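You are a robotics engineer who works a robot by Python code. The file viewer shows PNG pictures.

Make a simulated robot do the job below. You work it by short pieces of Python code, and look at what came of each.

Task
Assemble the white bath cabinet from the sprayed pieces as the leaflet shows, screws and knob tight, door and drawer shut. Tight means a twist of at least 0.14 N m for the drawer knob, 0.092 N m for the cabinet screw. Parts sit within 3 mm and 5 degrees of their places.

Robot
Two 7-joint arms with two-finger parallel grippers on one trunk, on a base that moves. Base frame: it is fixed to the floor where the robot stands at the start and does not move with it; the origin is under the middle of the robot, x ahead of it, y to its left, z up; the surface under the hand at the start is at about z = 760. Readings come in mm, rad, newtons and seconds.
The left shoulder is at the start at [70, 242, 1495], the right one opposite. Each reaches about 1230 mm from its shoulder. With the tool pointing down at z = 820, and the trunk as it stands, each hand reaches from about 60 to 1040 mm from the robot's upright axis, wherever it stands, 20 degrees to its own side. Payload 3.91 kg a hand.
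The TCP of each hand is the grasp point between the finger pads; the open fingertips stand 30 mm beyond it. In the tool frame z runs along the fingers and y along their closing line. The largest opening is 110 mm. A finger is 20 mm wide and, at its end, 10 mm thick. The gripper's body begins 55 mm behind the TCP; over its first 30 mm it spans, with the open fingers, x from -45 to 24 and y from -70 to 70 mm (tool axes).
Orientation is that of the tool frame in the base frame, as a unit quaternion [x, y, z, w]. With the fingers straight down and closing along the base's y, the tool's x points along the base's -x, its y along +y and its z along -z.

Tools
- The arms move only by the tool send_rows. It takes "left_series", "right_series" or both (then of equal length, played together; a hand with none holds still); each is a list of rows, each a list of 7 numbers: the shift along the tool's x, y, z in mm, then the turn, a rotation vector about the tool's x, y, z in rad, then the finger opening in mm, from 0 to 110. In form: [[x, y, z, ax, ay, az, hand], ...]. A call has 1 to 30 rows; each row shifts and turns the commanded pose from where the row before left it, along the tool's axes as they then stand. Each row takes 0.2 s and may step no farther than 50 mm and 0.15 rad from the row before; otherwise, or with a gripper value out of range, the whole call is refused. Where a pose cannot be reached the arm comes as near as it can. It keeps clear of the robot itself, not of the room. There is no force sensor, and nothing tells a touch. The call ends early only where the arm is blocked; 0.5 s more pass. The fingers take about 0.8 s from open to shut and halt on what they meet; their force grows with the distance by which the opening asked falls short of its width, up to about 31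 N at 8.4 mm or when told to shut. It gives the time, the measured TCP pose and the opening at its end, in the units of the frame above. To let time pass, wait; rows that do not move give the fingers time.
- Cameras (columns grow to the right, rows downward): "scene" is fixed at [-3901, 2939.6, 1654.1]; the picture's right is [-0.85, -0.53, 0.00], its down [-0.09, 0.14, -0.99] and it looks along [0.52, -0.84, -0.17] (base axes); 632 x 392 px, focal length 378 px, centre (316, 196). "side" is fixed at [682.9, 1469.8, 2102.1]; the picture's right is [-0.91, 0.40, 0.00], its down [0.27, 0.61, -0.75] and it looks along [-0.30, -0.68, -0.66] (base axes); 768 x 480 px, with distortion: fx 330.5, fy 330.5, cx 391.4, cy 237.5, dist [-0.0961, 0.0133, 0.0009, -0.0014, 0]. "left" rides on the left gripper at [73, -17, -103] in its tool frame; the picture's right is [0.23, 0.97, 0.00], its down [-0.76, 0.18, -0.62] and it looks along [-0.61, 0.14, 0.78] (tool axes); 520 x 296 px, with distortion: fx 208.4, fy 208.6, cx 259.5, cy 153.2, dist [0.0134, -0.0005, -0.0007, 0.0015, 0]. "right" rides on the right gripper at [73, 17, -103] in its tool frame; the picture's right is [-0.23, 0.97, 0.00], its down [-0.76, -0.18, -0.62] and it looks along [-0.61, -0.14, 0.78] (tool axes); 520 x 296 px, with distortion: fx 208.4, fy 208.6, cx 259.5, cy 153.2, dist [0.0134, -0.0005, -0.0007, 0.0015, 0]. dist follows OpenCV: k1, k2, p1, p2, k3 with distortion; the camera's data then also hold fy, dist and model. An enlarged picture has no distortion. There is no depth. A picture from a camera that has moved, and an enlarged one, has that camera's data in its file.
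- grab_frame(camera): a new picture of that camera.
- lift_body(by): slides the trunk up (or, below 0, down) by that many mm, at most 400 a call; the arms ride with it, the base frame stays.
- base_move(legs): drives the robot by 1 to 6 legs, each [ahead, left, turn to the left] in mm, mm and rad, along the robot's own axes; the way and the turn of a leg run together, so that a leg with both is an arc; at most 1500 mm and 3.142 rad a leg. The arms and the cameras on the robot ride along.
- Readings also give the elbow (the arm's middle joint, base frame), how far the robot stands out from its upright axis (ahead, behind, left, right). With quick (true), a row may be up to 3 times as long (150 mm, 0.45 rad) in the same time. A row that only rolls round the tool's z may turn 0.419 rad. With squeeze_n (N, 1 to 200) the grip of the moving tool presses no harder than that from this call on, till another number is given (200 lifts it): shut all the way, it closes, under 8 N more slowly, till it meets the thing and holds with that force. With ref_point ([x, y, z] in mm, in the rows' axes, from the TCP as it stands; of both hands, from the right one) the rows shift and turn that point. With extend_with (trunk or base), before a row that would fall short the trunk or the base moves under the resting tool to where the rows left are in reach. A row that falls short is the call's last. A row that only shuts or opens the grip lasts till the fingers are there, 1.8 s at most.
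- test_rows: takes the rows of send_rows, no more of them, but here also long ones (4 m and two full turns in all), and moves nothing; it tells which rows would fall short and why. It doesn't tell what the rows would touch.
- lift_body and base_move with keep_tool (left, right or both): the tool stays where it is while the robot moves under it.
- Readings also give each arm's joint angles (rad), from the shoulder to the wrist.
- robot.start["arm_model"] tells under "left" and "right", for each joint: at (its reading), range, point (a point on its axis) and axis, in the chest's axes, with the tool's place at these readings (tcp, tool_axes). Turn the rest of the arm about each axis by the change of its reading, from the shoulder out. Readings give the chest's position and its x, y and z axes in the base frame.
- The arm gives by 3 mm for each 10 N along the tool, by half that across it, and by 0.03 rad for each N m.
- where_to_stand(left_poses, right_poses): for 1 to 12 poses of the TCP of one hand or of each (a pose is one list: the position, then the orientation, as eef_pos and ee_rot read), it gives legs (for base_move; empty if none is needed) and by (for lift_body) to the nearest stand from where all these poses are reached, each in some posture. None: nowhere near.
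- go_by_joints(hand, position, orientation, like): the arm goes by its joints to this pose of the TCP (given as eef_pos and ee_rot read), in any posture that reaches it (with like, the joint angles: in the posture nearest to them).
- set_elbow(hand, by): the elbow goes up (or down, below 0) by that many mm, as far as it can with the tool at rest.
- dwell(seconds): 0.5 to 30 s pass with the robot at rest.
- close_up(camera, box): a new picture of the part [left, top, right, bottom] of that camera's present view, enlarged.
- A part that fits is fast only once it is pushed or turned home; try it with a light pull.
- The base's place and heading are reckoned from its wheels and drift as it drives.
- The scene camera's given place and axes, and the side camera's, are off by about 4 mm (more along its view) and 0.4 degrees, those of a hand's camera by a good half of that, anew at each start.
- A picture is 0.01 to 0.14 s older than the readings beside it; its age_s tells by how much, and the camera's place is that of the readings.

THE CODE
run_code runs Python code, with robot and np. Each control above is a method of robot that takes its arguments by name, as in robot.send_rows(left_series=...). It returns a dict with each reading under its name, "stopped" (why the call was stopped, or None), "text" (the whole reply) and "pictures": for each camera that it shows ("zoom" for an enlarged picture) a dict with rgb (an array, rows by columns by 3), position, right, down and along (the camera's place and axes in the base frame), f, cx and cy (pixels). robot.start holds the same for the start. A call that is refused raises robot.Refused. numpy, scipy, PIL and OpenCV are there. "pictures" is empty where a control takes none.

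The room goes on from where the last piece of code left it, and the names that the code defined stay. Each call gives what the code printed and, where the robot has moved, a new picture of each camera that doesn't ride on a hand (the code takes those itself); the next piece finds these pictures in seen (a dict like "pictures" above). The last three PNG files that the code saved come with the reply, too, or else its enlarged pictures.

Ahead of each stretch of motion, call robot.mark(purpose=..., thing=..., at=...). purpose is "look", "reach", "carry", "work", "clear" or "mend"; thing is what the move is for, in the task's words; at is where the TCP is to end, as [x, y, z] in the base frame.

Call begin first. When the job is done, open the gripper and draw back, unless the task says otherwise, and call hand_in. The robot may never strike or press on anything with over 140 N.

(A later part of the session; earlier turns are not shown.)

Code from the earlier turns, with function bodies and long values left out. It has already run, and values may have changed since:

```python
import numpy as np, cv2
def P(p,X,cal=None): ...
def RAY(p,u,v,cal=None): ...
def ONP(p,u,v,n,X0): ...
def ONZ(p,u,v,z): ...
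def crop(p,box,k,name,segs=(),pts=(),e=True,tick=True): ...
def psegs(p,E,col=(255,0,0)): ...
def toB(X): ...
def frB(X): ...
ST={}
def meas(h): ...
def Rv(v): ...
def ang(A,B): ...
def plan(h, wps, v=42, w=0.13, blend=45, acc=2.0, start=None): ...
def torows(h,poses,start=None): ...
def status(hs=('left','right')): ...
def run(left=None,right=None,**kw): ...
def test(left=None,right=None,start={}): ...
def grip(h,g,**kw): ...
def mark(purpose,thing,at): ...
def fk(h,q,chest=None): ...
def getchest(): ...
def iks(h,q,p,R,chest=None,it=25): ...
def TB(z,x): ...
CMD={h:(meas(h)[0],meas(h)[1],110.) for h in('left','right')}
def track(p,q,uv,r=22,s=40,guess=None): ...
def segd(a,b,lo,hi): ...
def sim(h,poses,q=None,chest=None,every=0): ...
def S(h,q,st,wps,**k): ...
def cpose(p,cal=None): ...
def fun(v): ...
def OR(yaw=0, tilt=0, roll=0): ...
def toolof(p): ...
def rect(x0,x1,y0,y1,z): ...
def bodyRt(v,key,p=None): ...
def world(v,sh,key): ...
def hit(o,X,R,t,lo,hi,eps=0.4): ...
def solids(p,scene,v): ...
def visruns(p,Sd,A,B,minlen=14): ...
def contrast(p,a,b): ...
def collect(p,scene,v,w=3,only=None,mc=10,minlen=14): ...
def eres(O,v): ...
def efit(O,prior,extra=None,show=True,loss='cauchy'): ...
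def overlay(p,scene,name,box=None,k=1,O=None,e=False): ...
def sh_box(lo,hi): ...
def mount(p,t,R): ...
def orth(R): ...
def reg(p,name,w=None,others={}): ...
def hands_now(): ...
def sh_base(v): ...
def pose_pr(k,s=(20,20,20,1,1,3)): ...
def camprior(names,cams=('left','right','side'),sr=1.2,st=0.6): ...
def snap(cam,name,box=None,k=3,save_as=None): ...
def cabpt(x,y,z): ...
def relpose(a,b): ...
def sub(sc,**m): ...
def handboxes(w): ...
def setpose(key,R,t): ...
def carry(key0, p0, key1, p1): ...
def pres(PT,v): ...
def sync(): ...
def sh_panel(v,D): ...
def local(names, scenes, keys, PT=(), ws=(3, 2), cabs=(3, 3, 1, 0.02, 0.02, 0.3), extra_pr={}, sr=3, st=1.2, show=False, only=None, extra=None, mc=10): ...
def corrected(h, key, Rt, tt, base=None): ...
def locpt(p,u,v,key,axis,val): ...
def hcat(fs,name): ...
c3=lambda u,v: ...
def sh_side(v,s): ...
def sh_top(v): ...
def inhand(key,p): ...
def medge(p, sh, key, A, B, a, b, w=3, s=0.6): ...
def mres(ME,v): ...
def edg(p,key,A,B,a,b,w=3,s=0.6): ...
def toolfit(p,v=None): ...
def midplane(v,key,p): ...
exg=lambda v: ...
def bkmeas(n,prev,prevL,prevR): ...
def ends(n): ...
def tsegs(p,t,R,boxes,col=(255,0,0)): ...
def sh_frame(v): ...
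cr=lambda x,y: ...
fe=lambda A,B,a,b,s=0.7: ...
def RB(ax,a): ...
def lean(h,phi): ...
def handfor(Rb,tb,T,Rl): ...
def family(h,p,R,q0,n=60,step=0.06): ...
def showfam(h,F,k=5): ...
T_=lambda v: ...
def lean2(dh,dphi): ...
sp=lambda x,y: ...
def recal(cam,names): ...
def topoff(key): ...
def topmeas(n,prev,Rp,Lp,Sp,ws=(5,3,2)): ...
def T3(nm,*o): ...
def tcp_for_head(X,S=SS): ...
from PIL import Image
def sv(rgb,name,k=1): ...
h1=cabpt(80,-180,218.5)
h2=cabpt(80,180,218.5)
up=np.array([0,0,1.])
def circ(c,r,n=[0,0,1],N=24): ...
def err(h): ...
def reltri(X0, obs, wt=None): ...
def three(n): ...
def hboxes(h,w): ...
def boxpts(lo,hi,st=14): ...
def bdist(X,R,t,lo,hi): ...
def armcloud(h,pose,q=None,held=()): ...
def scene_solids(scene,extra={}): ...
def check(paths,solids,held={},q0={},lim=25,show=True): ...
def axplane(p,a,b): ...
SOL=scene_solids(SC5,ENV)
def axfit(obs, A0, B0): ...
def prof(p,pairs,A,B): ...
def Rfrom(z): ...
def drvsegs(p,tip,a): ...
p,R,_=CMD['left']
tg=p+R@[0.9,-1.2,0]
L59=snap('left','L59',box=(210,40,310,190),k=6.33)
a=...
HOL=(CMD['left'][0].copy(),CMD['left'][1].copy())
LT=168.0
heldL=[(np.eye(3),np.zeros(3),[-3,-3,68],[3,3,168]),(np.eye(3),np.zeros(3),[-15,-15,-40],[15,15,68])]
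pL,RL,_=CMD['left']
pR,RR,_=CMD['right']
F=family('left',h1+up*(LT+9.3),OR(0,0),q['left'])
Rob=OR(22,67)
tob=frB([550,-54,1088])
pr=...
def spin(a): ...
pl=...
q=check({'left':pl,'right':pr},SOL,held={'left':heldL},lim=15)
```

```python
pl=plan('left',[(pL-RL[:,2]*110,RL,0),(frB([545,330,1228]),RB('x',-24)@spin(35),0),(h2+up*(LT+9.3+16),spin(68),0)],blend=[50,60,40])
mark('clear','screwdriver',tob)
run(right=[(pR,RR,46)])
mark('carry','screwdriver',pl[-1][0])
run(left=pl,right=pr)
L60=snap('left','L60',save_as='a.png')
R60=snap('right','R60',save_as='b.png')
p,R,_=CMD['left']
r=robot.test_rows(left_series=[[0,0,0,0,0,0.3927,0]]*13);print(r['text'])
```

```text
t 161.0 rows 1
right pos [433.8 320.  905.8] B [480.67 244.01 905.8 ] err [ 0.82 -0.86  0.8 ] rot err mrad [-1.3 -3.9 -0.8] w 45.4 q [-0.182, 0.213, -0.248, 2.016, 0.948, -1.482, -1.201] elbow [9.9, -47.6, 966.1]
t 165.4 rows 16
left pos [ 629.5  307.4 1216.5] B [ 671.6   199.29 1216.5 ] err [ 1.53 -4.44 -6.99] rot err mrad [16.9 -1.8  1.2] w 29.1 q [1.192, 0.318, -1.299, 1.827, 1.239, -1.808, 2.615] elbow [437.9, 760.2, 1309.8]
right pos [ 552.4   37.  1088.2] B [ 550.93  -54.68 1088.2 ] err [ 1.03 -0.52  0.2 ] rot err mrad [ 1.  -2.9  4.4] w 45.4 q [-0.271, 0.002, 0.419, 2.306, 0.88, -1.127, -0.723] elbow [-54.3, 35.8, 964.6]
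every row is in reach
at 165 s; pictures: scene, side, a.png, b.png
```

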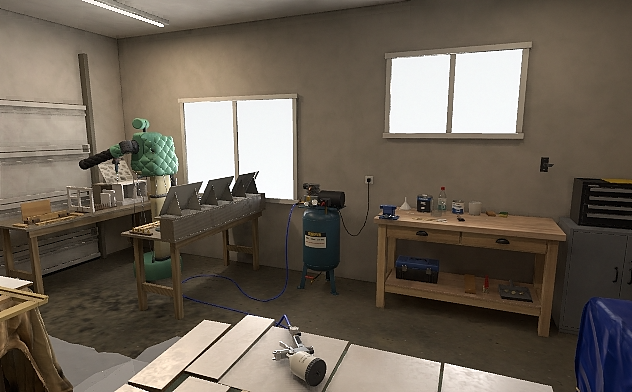

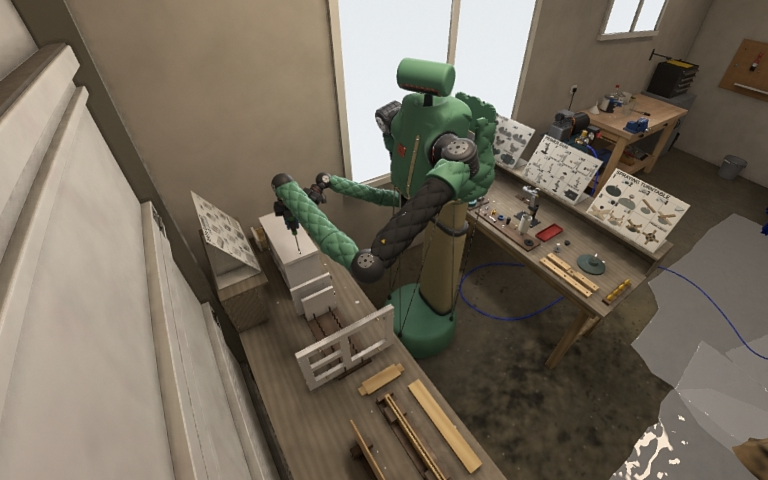

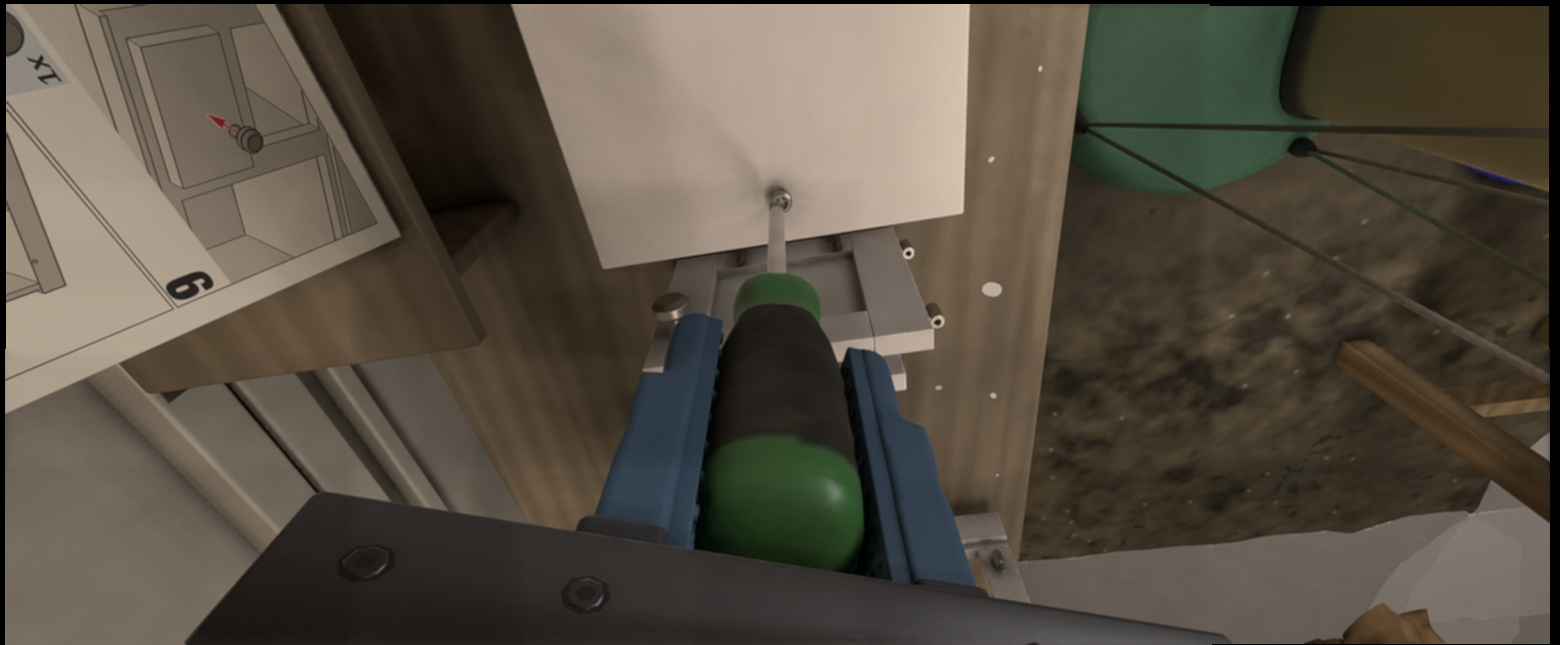

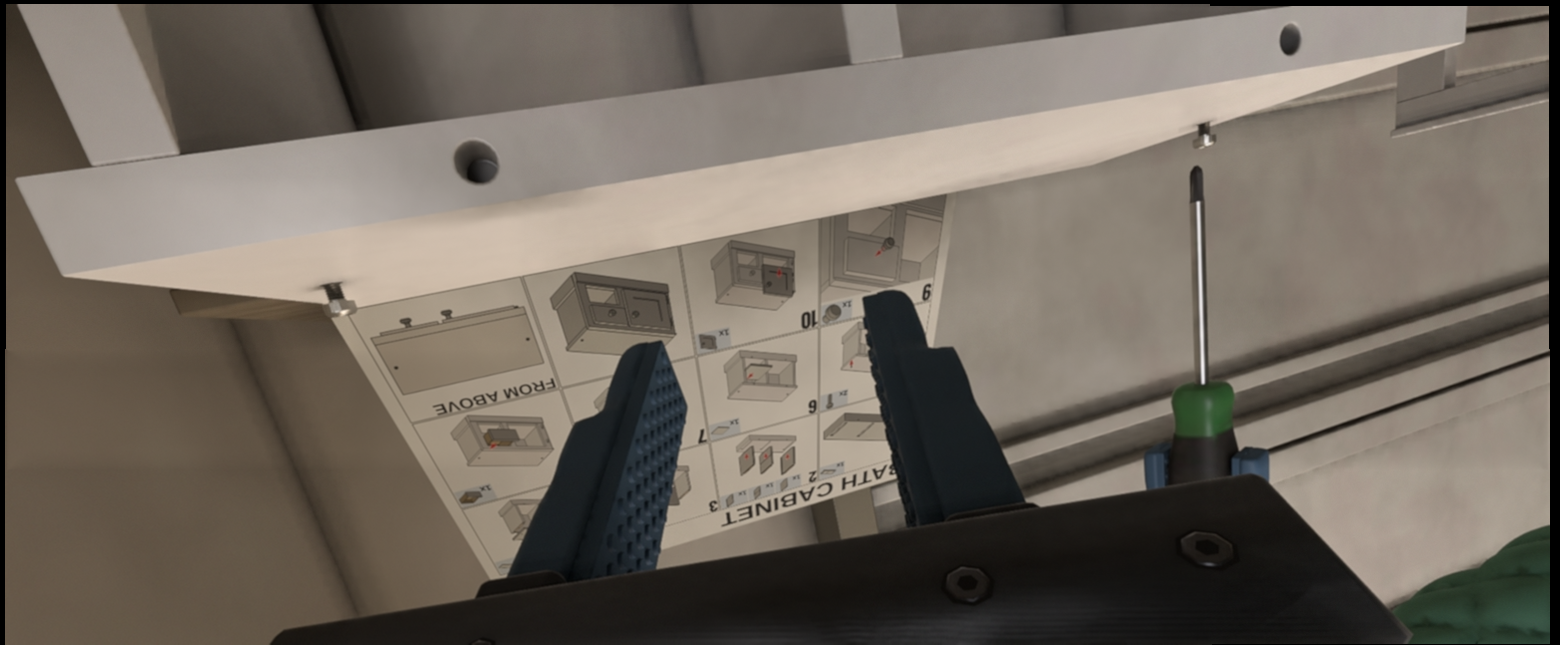

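```python
Dt=[((483.9,410.5,1078),(2.51,-1.89,-4.6)),((408,476,1031),(0.05,-1.93,-4.9)),((415,432,987),(1.61,-1.43,-4.54)),((423.6,370,929.5),(-0.33,-0.01,-3.23)),((425.8,369.7,927.3),(2.21,1.05,-5.27)),((425,368.8,928),(0.56,0.02,-6.14)),((628,311.8,1223.5),(1.53,-4.44,-6.99))]
om=np.array([14.7,-1.1,1.5])*1e-3
c0=np.mean([np.array(e)-np.cross(om,np.array(a)) for a,e in Dt],0)
print([ (np.array(e)-np.cross(om,np.array(a))-c0).round(1).tolist() for a,e in Dt])
def fixE(p,R): return p+np.cross(om,p)+c0,Rv(om)@R
p,R,g=CMD['left'];CMD['left']=(*fixE(p,R),g);HOL=fixE(*HOL);status()
def look3(n,hh,boxR=None,kR=30):
    o=[]
    for cam,up_,dn,half,k in (('left',9,12,9,40),('right',9,25,12,kR),('side',10,5,6,56)):
        b=robot.grab_frame(camera=cam)['pictures'][cam];b=dict(b);b['cam']=cam
        u=P(b,hh+up*9)
        if cam=='left': u=u+[0,0]
        pp=snap(cam,'%s%d'%(cam[0].upper(),n),box=(u[0]-half,u[1]-up_,u[0]+half,u[1]+dn),k=840/(up_+dn));o.append(pp)
    Image.fromarray(np.hstack([crop(x,[0,0,x['rgb'].shape[1],838],1,None) for x in o])).save('a.png');return o
L61,R61,S61=look3(61,h2)
```

```text
[[1.4, 0.2, 0.2], [-1.0, -0.4, -1.0], [0.5, -0.5, 0.0], [-1.6, 0.0, 2.2], [0.9, 1.0, 0.2], [-0.7, 0.0, -0.7], [0.5, -0.4, -0.9]]
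left pos [ 629.5  307.4 1216.5] B [ 671.6   199.29 1216.5 ] err [ 0.47 -0.4  -0.91] rot err mrad [ 2.2 -0.7 -0.3] w 29.1 q [1.192, 0.318, -1.299, 1.827, 1.239, -1.808, 2.615] elbow [437.9, 760.2, 1309.8]
right pos [ 552.4   37.  1088.2] B [ 550.93  -54.68 1088.2 ] err [ 1.03 -0.52  0.2 ] rot err mrad [ 1.  -2.9  4.4] w 45.4 q [-0.271, 0.002, 0.419, 2.306, 0.88, -1.127, -0.723] elbow [-54.3, 35.8, 964.6]
at 165 s; pictures: a.png
```

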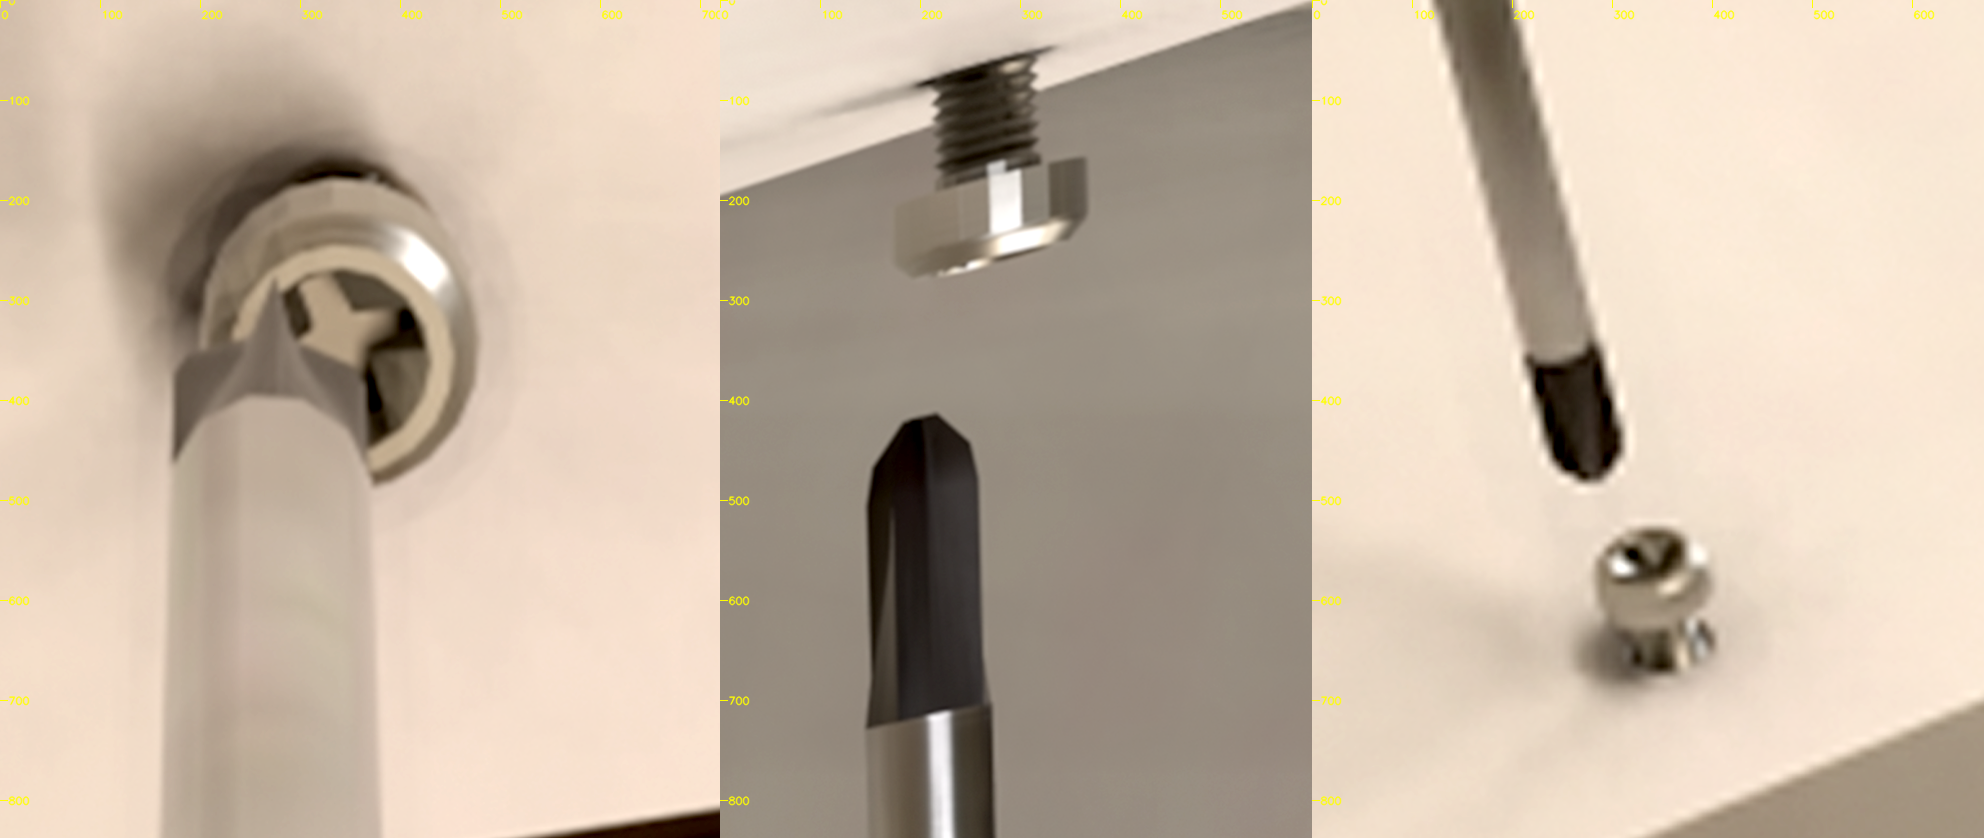

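```python
hd=reltri(h2,[(R61,(267,66),(275,252))]) if False else None
print('px per mm up in R61',P(R61,h2+up)-P(R61,h2))
H2=h2+up*9.3
d=reltri(H2,[(L61,(342,353),(271,344)),(R61,(275,252),(202,418)),(S61,(340,554),(277,475))],[1,1,0.7])
t,R=meas('left');print('tip in tool',R.T@(H2+d-t),'cmd',CMD['left'][1].T@(H2+d-CMD['left'][0]),'tool z',toB(R[:,2]),toB(CMD['left'][1][:,2]))
# driver axis from pictures
print(toB(ONZ(L61,342,353,1039.4)),toB(H2))
o1,n1=axplane(R60,(1196.5,168),(1203,385));print('lean seen by right cam (deg)',np.degrees(n1[2]),toB(n1))
t,R=toolof(L60);o,n=axplane(L60,(777,203),(776,272));print('left cam plane: dist of axis pts',(t-o)@n,(t+168*R[:,2]-o)@n)
o,dd=RAY(L61,271,344);t,R=toolof(L61);X=ONP(L61,271,344,R[:,2],t+R[:,2]*168);print('tip in tool by left cam',R.T@(X-t))
```

```text
px per mm up in R61 [ 0.57 19.68]
rel [ 2.12 -3.04  7.71] res mm [-0.28 -0.04  0.    0.04  0.44 -0.03]
tip in tool [  0.88  -0.96 169.31] cmd [  0.79  -1.56 170.21] tool z [ 0.    0.02 -1.  ] [ 0.    0.01 -1.  ]
[ 671.37  203.55 1039.4 ] [ 670.83  203.92 1039.49]
lean seen by right cam (deg) -0.170729742856691 [ 0.76 -0.65 -0.  ]
left cam plane: dist of axis pts -0.7104278011298624 -0.022406367196070774
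tip in tool by left cam [ -0.67  -0.07 168.  ]
at 165 s; pictures: none, as the robot has not moved
```

```python
p,R,_=CMD['left']
TIPL=np.array([0,0,169.0])
tipc=p+R@TIPL
a0=68-57
Rn=spin(a0);tg=tipc-d+up*0.8-Rn@TIPL
mark('carry','screwdriver',tg)
run(left=plan('left',[(tg,Rn,0)],w=0.145))
L62,R62,S62=look3(62,h2)
```

```text
t 167.7 rows 9
left pos [ 627.5  312.2 1208.3] B [ 670.42  204.35 1208.3 ] err [ 0.88 -0.73 -2.22] rot err mrad [ 2.3 -1.6  0.1] w 29.1 q [1.26, 0.349, -1.386, 1.836, 1.299, -1.716, 1.634] elbow [438.3, 772.1, 1343.6]
at 168 s; pictures: scene, side, a.png
```

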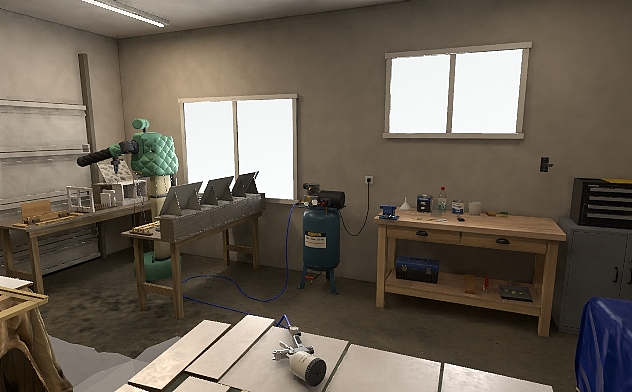

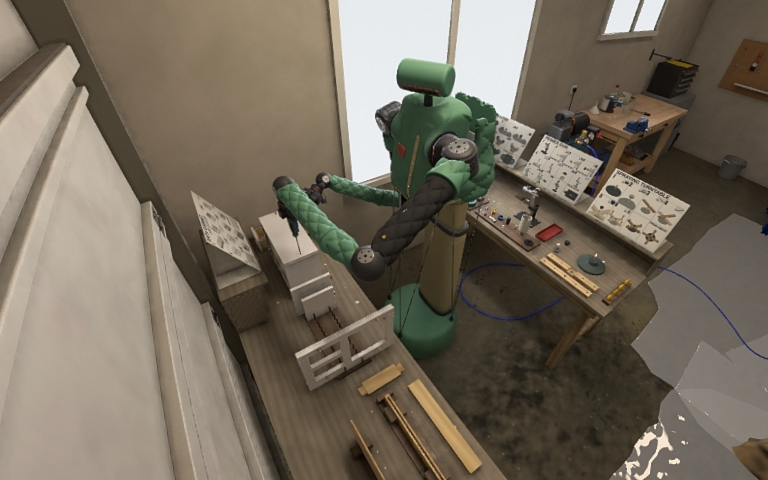

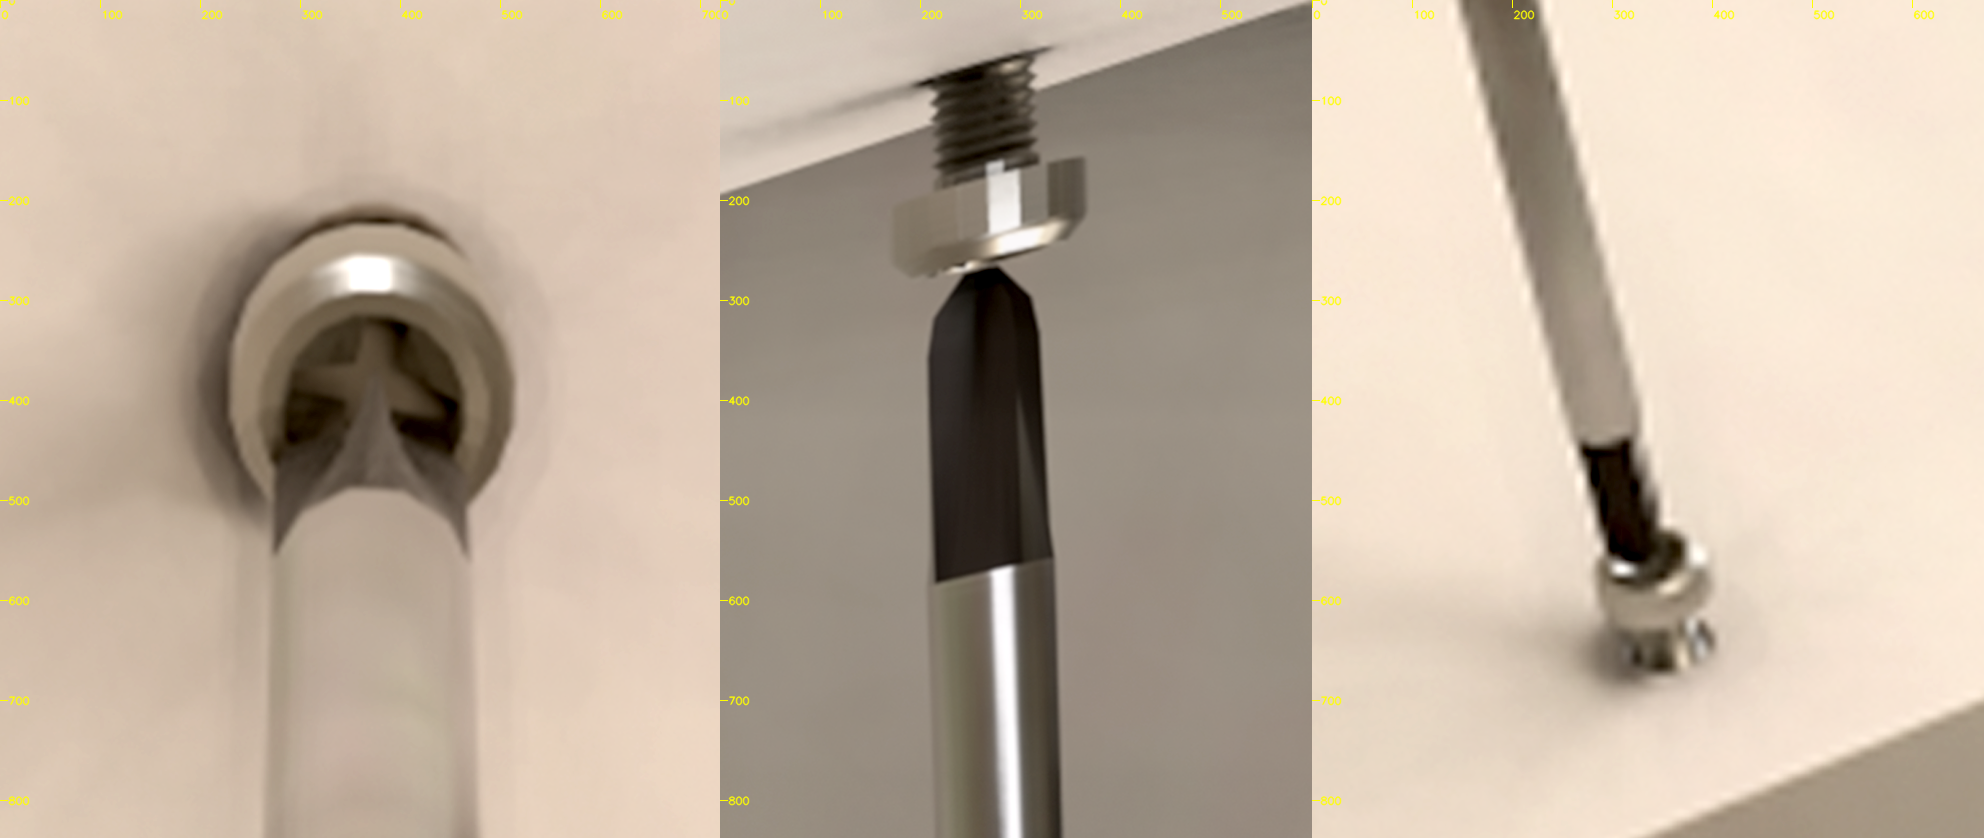

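```python
d=reltri(H2,[(L62,(375,403),(372,424)),(R62,(275,252),(262,270)),(S62,(340,554),(320,556))],[1,1,0.7])
p,R,_=CMD['left']
c=np.r_[-d[:2]*0.8,0]
mark('work','cabinet screw',p+c-up*4.5)
run(left=[(p+c-up*1.5,R,0),(p+c-up*4.5,R,0)])
L63,R63,S63=look3(63,h2)
```

```text
rel [0.83 0.03 0.64] res mm [-0.24  0.35 -0.01 -0.11  0.54 -0.21]
t 168.4 rows 2
left pos [ 625.6  313.2 1205.6] B [ 668.71  205.65 1205.6 ] err [-0.37  0.4  -0.42] rot err mrad [ 2.3 -1.6  2.1] w 29.1 q [1.257, 0.349, -1.388, 1.836, 1.295, -1.714, 1.634] elbow [438.9, 775.0, 1341.1]
at 168 s; pictures: scene, side, a.png
```

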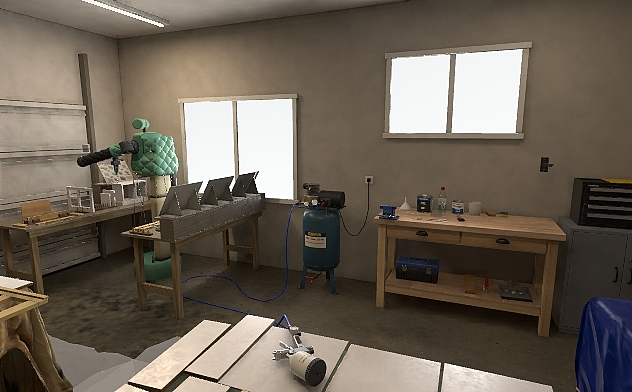

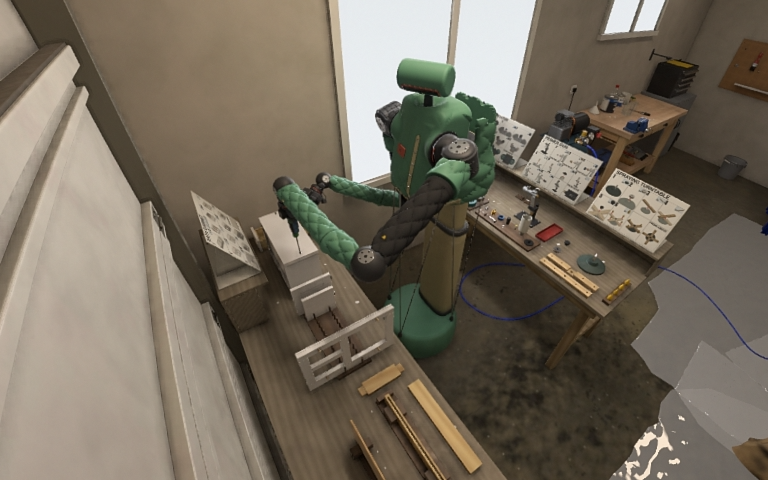

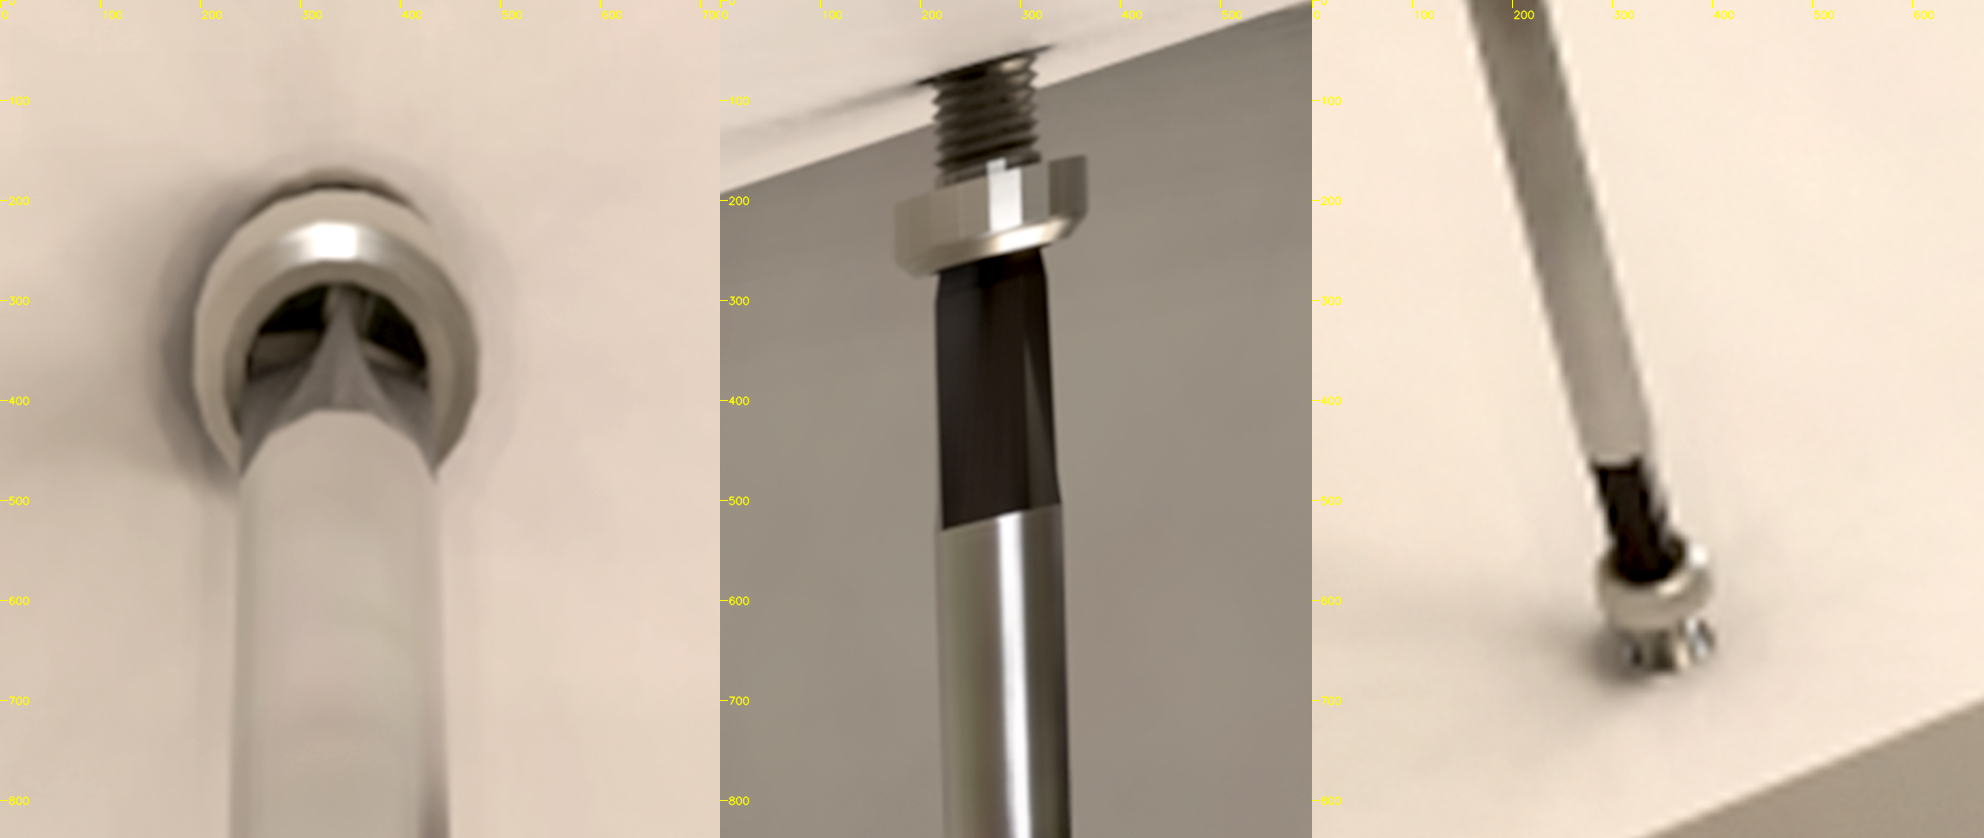

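```python
def rolls(p,R,ang_,g=0,mx=0.415):
    n=int(np.ceil((abs(ang_)+0.4)/mx));st=np.ones(n);st[0]=st[-1]=0.5 if n>2 else 1;st*=ang_/st.sum();a=np.cumsum(st)
    return [(p,R@Rv([0,0,x]),g) for x in a]
p,R,_=CMD['left']
p=p-up*0.7
run(left=[(p,R,0)]+rolls(p,R,4.3))
L64,R64,S64=look3(64,h2)
```

```text
t 171.4 rows 13
left pos [ 625.1  311.8 1204.7] B [ 667.99  204.35 1204.7 ] err [-0.87 -1.   -0.62] rot err mrad [ 2.1 -5.2 -0.5] w 29.1 q [1.464, 0.361, -1.628, 1.84, 1.436, -1.506, -2.618] elbow [454.9, 783.6, 1440.0]
at 171 s; pictures: scene, side, a.png
```

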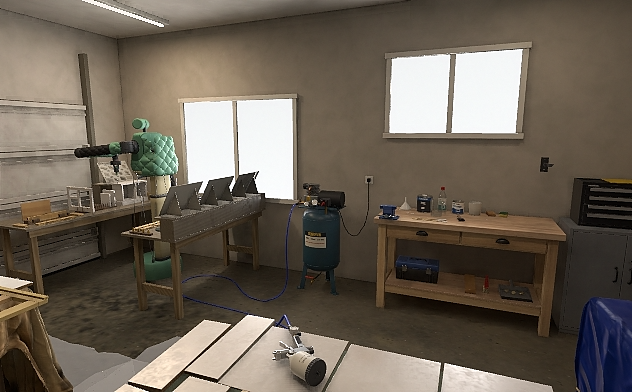

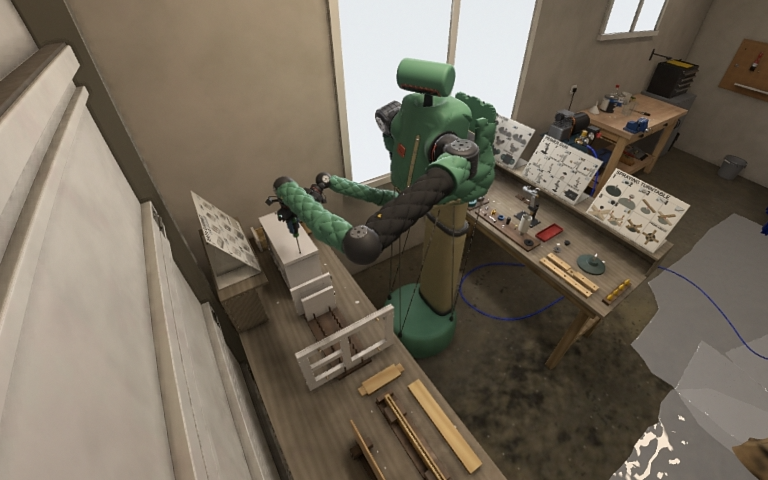

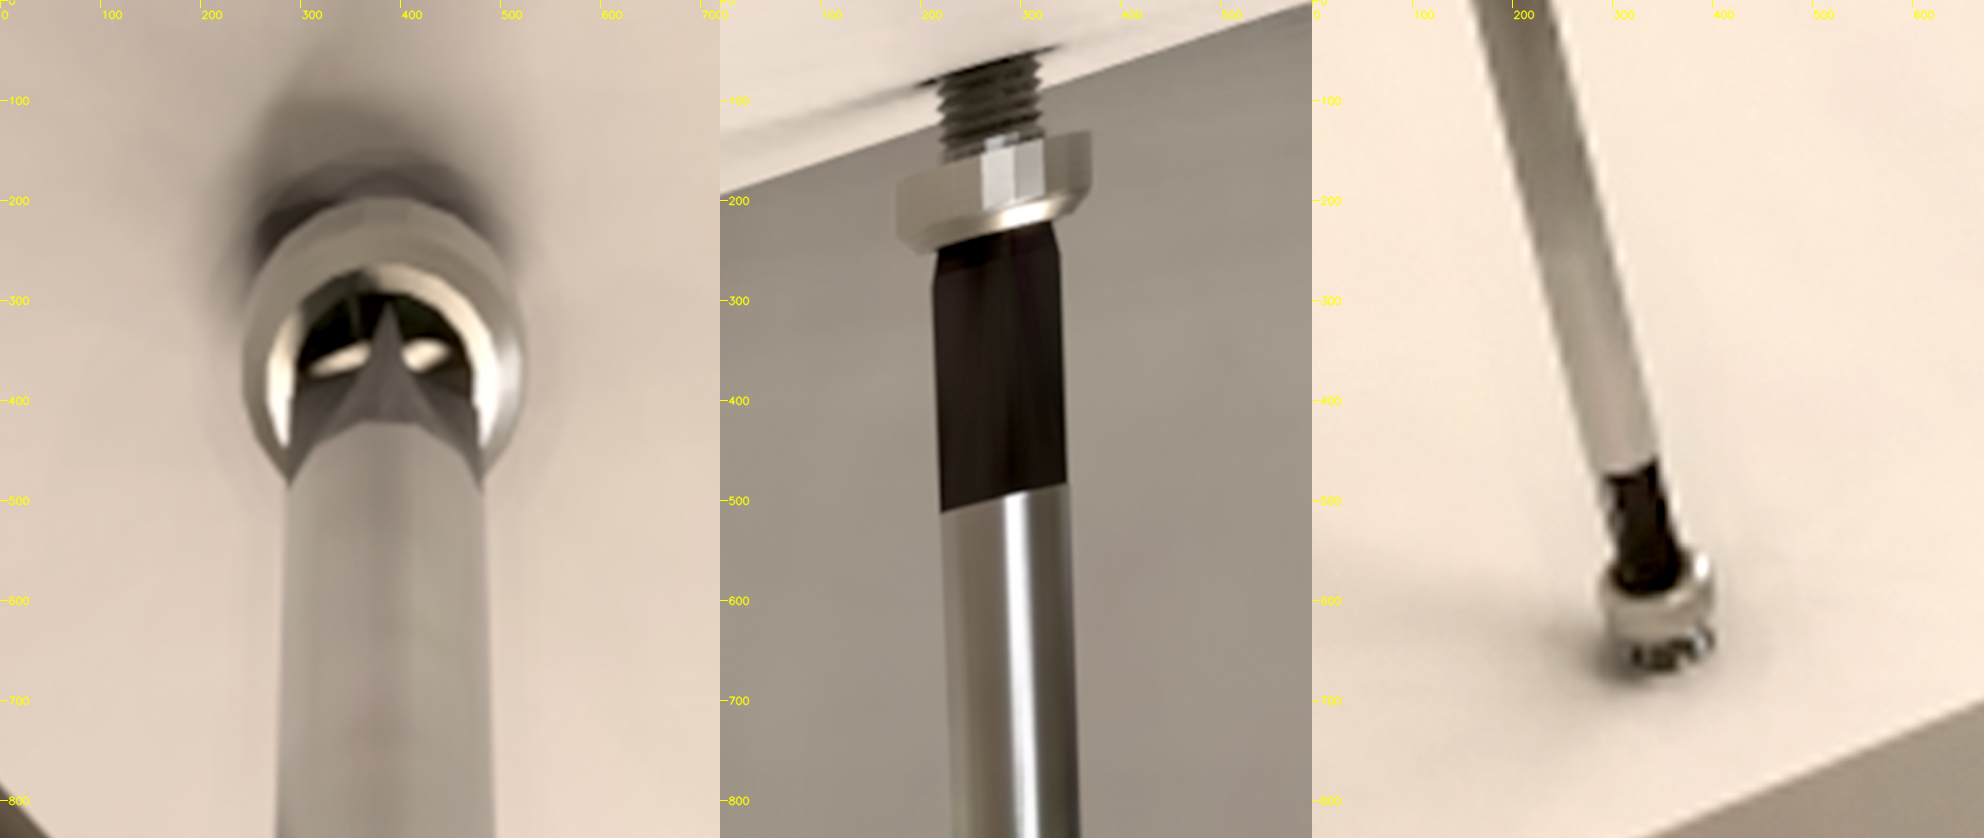

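```python
def back(dz,ang_=4.83):
    p,R,_=CMD['left']
    a=[(p+up*2.5,R,0),(p+up*5,R,0)]+rolls(p+up*5,R,-ang_);R2_=a[-1][1]
    a+=[(p+up*2,R2_,0),(p-up*dz,R2_,0)]
    return run(left=a)
back(1.6)
L65,R65,S65=look3(65,h2)
```

```text
t 175.2 rows 17
left pos [ 626.9  313.7 1204.2] B [ 670.08  205.93 1204.2 ] err [0.93 0.9  0.48] rot err mrad [ 1.7 -3.6 -5.2] w 29.1 q [1.234, 0.347, -1.368, 1.838, 1.274, -1.73, 2.154] elbow [435.0, 773.2, 1331.7]
at 175 s; pictures: scene, side, a.png
```

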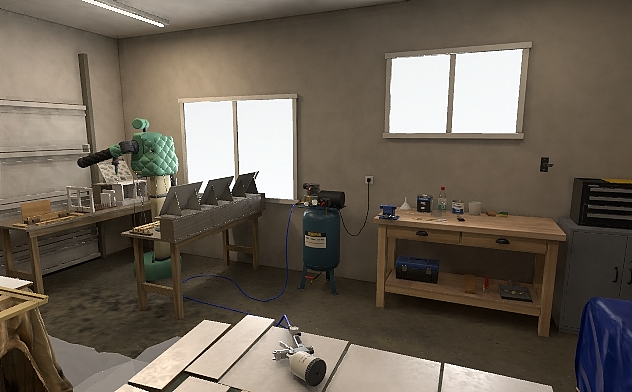

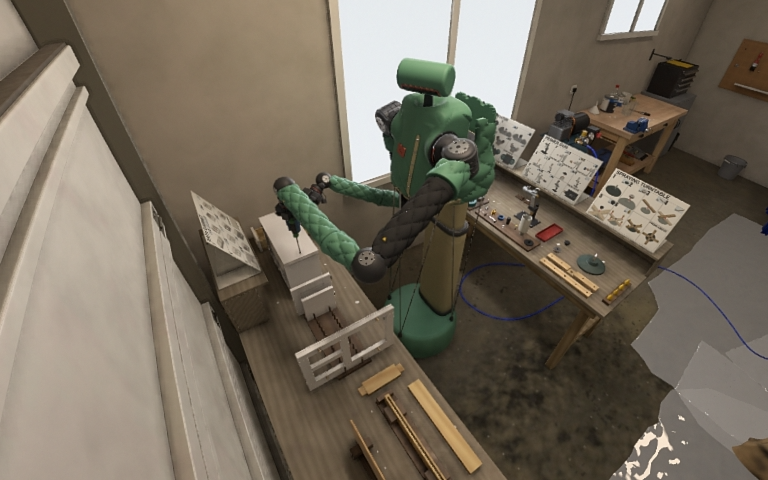

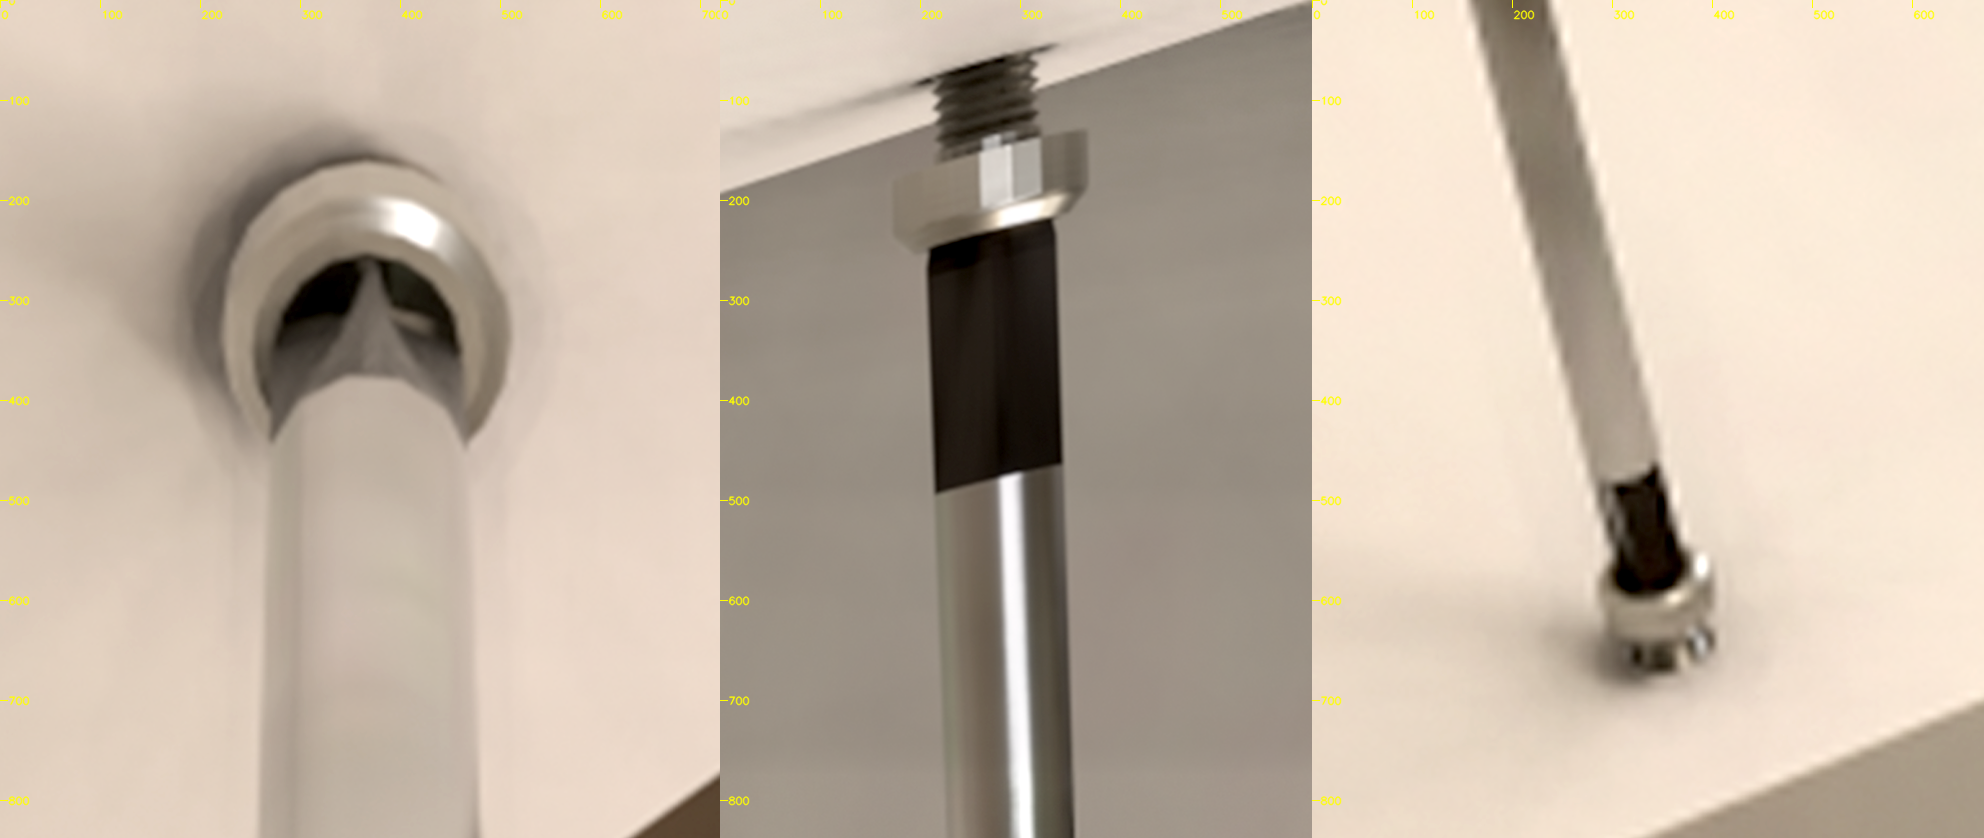

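```python
def stroke(ang_=4.83,dz=0,**kw):
    p,R,_=CMD['left'];p=p-up*dz
    return run(left=([(p,R,0)] if dz else [])+rolls(p,R,ang_),**kw)
stroke(4.83,1.2)
L66,R66,S66=look3(66,h2);Image.open('a.png').save('b.png')
back(1.5)
stroke(4.83)
L67,R67,S67=look3(67,h2)
```

```text
t 178.4 rows 14
left pos [ 625.4  313.3 1202.8] B [ 668.53  205.78 1202.8 ] err [-0.57  0.5   0.28] rot err mrad [ 1.3 -7.1 -5. ] w 29.1 q [1.471, 0.363, -1.644, 1.84, 1.438, -1.489, -2.623] elbow [460.4, 787.5, 1440.6]
t 182.0 rows 17
left pos [ 625.4  312.  1202.6] B [ 668.32  204.5  1202.6 ] err [-0.57 -0.8   1.58] rot err mrad [ 5.3 -1.9 -0.8] w 29.1 q [1.248, 0.347, -1.388, 1.836, 1.283, -1.716, 2.162] elbow [439.4, 773.5, 1338.1]
t 185.0 rows 13
left pos [ 625.6  312.3 1201.5] B [ 668.56  204.76 1201.5 ] err [-0.37 -0.5   0.48] rot err mrad [ 0.3 -4.5 -2.3] w 29.1 q [1.478, 0.361, -1.653, 1.84, 1.445, -1.482, -2.621] elbow [459.2, 786.5, 1443.4]
at 185 s; pictures: scene, side, b.png, a.png
```

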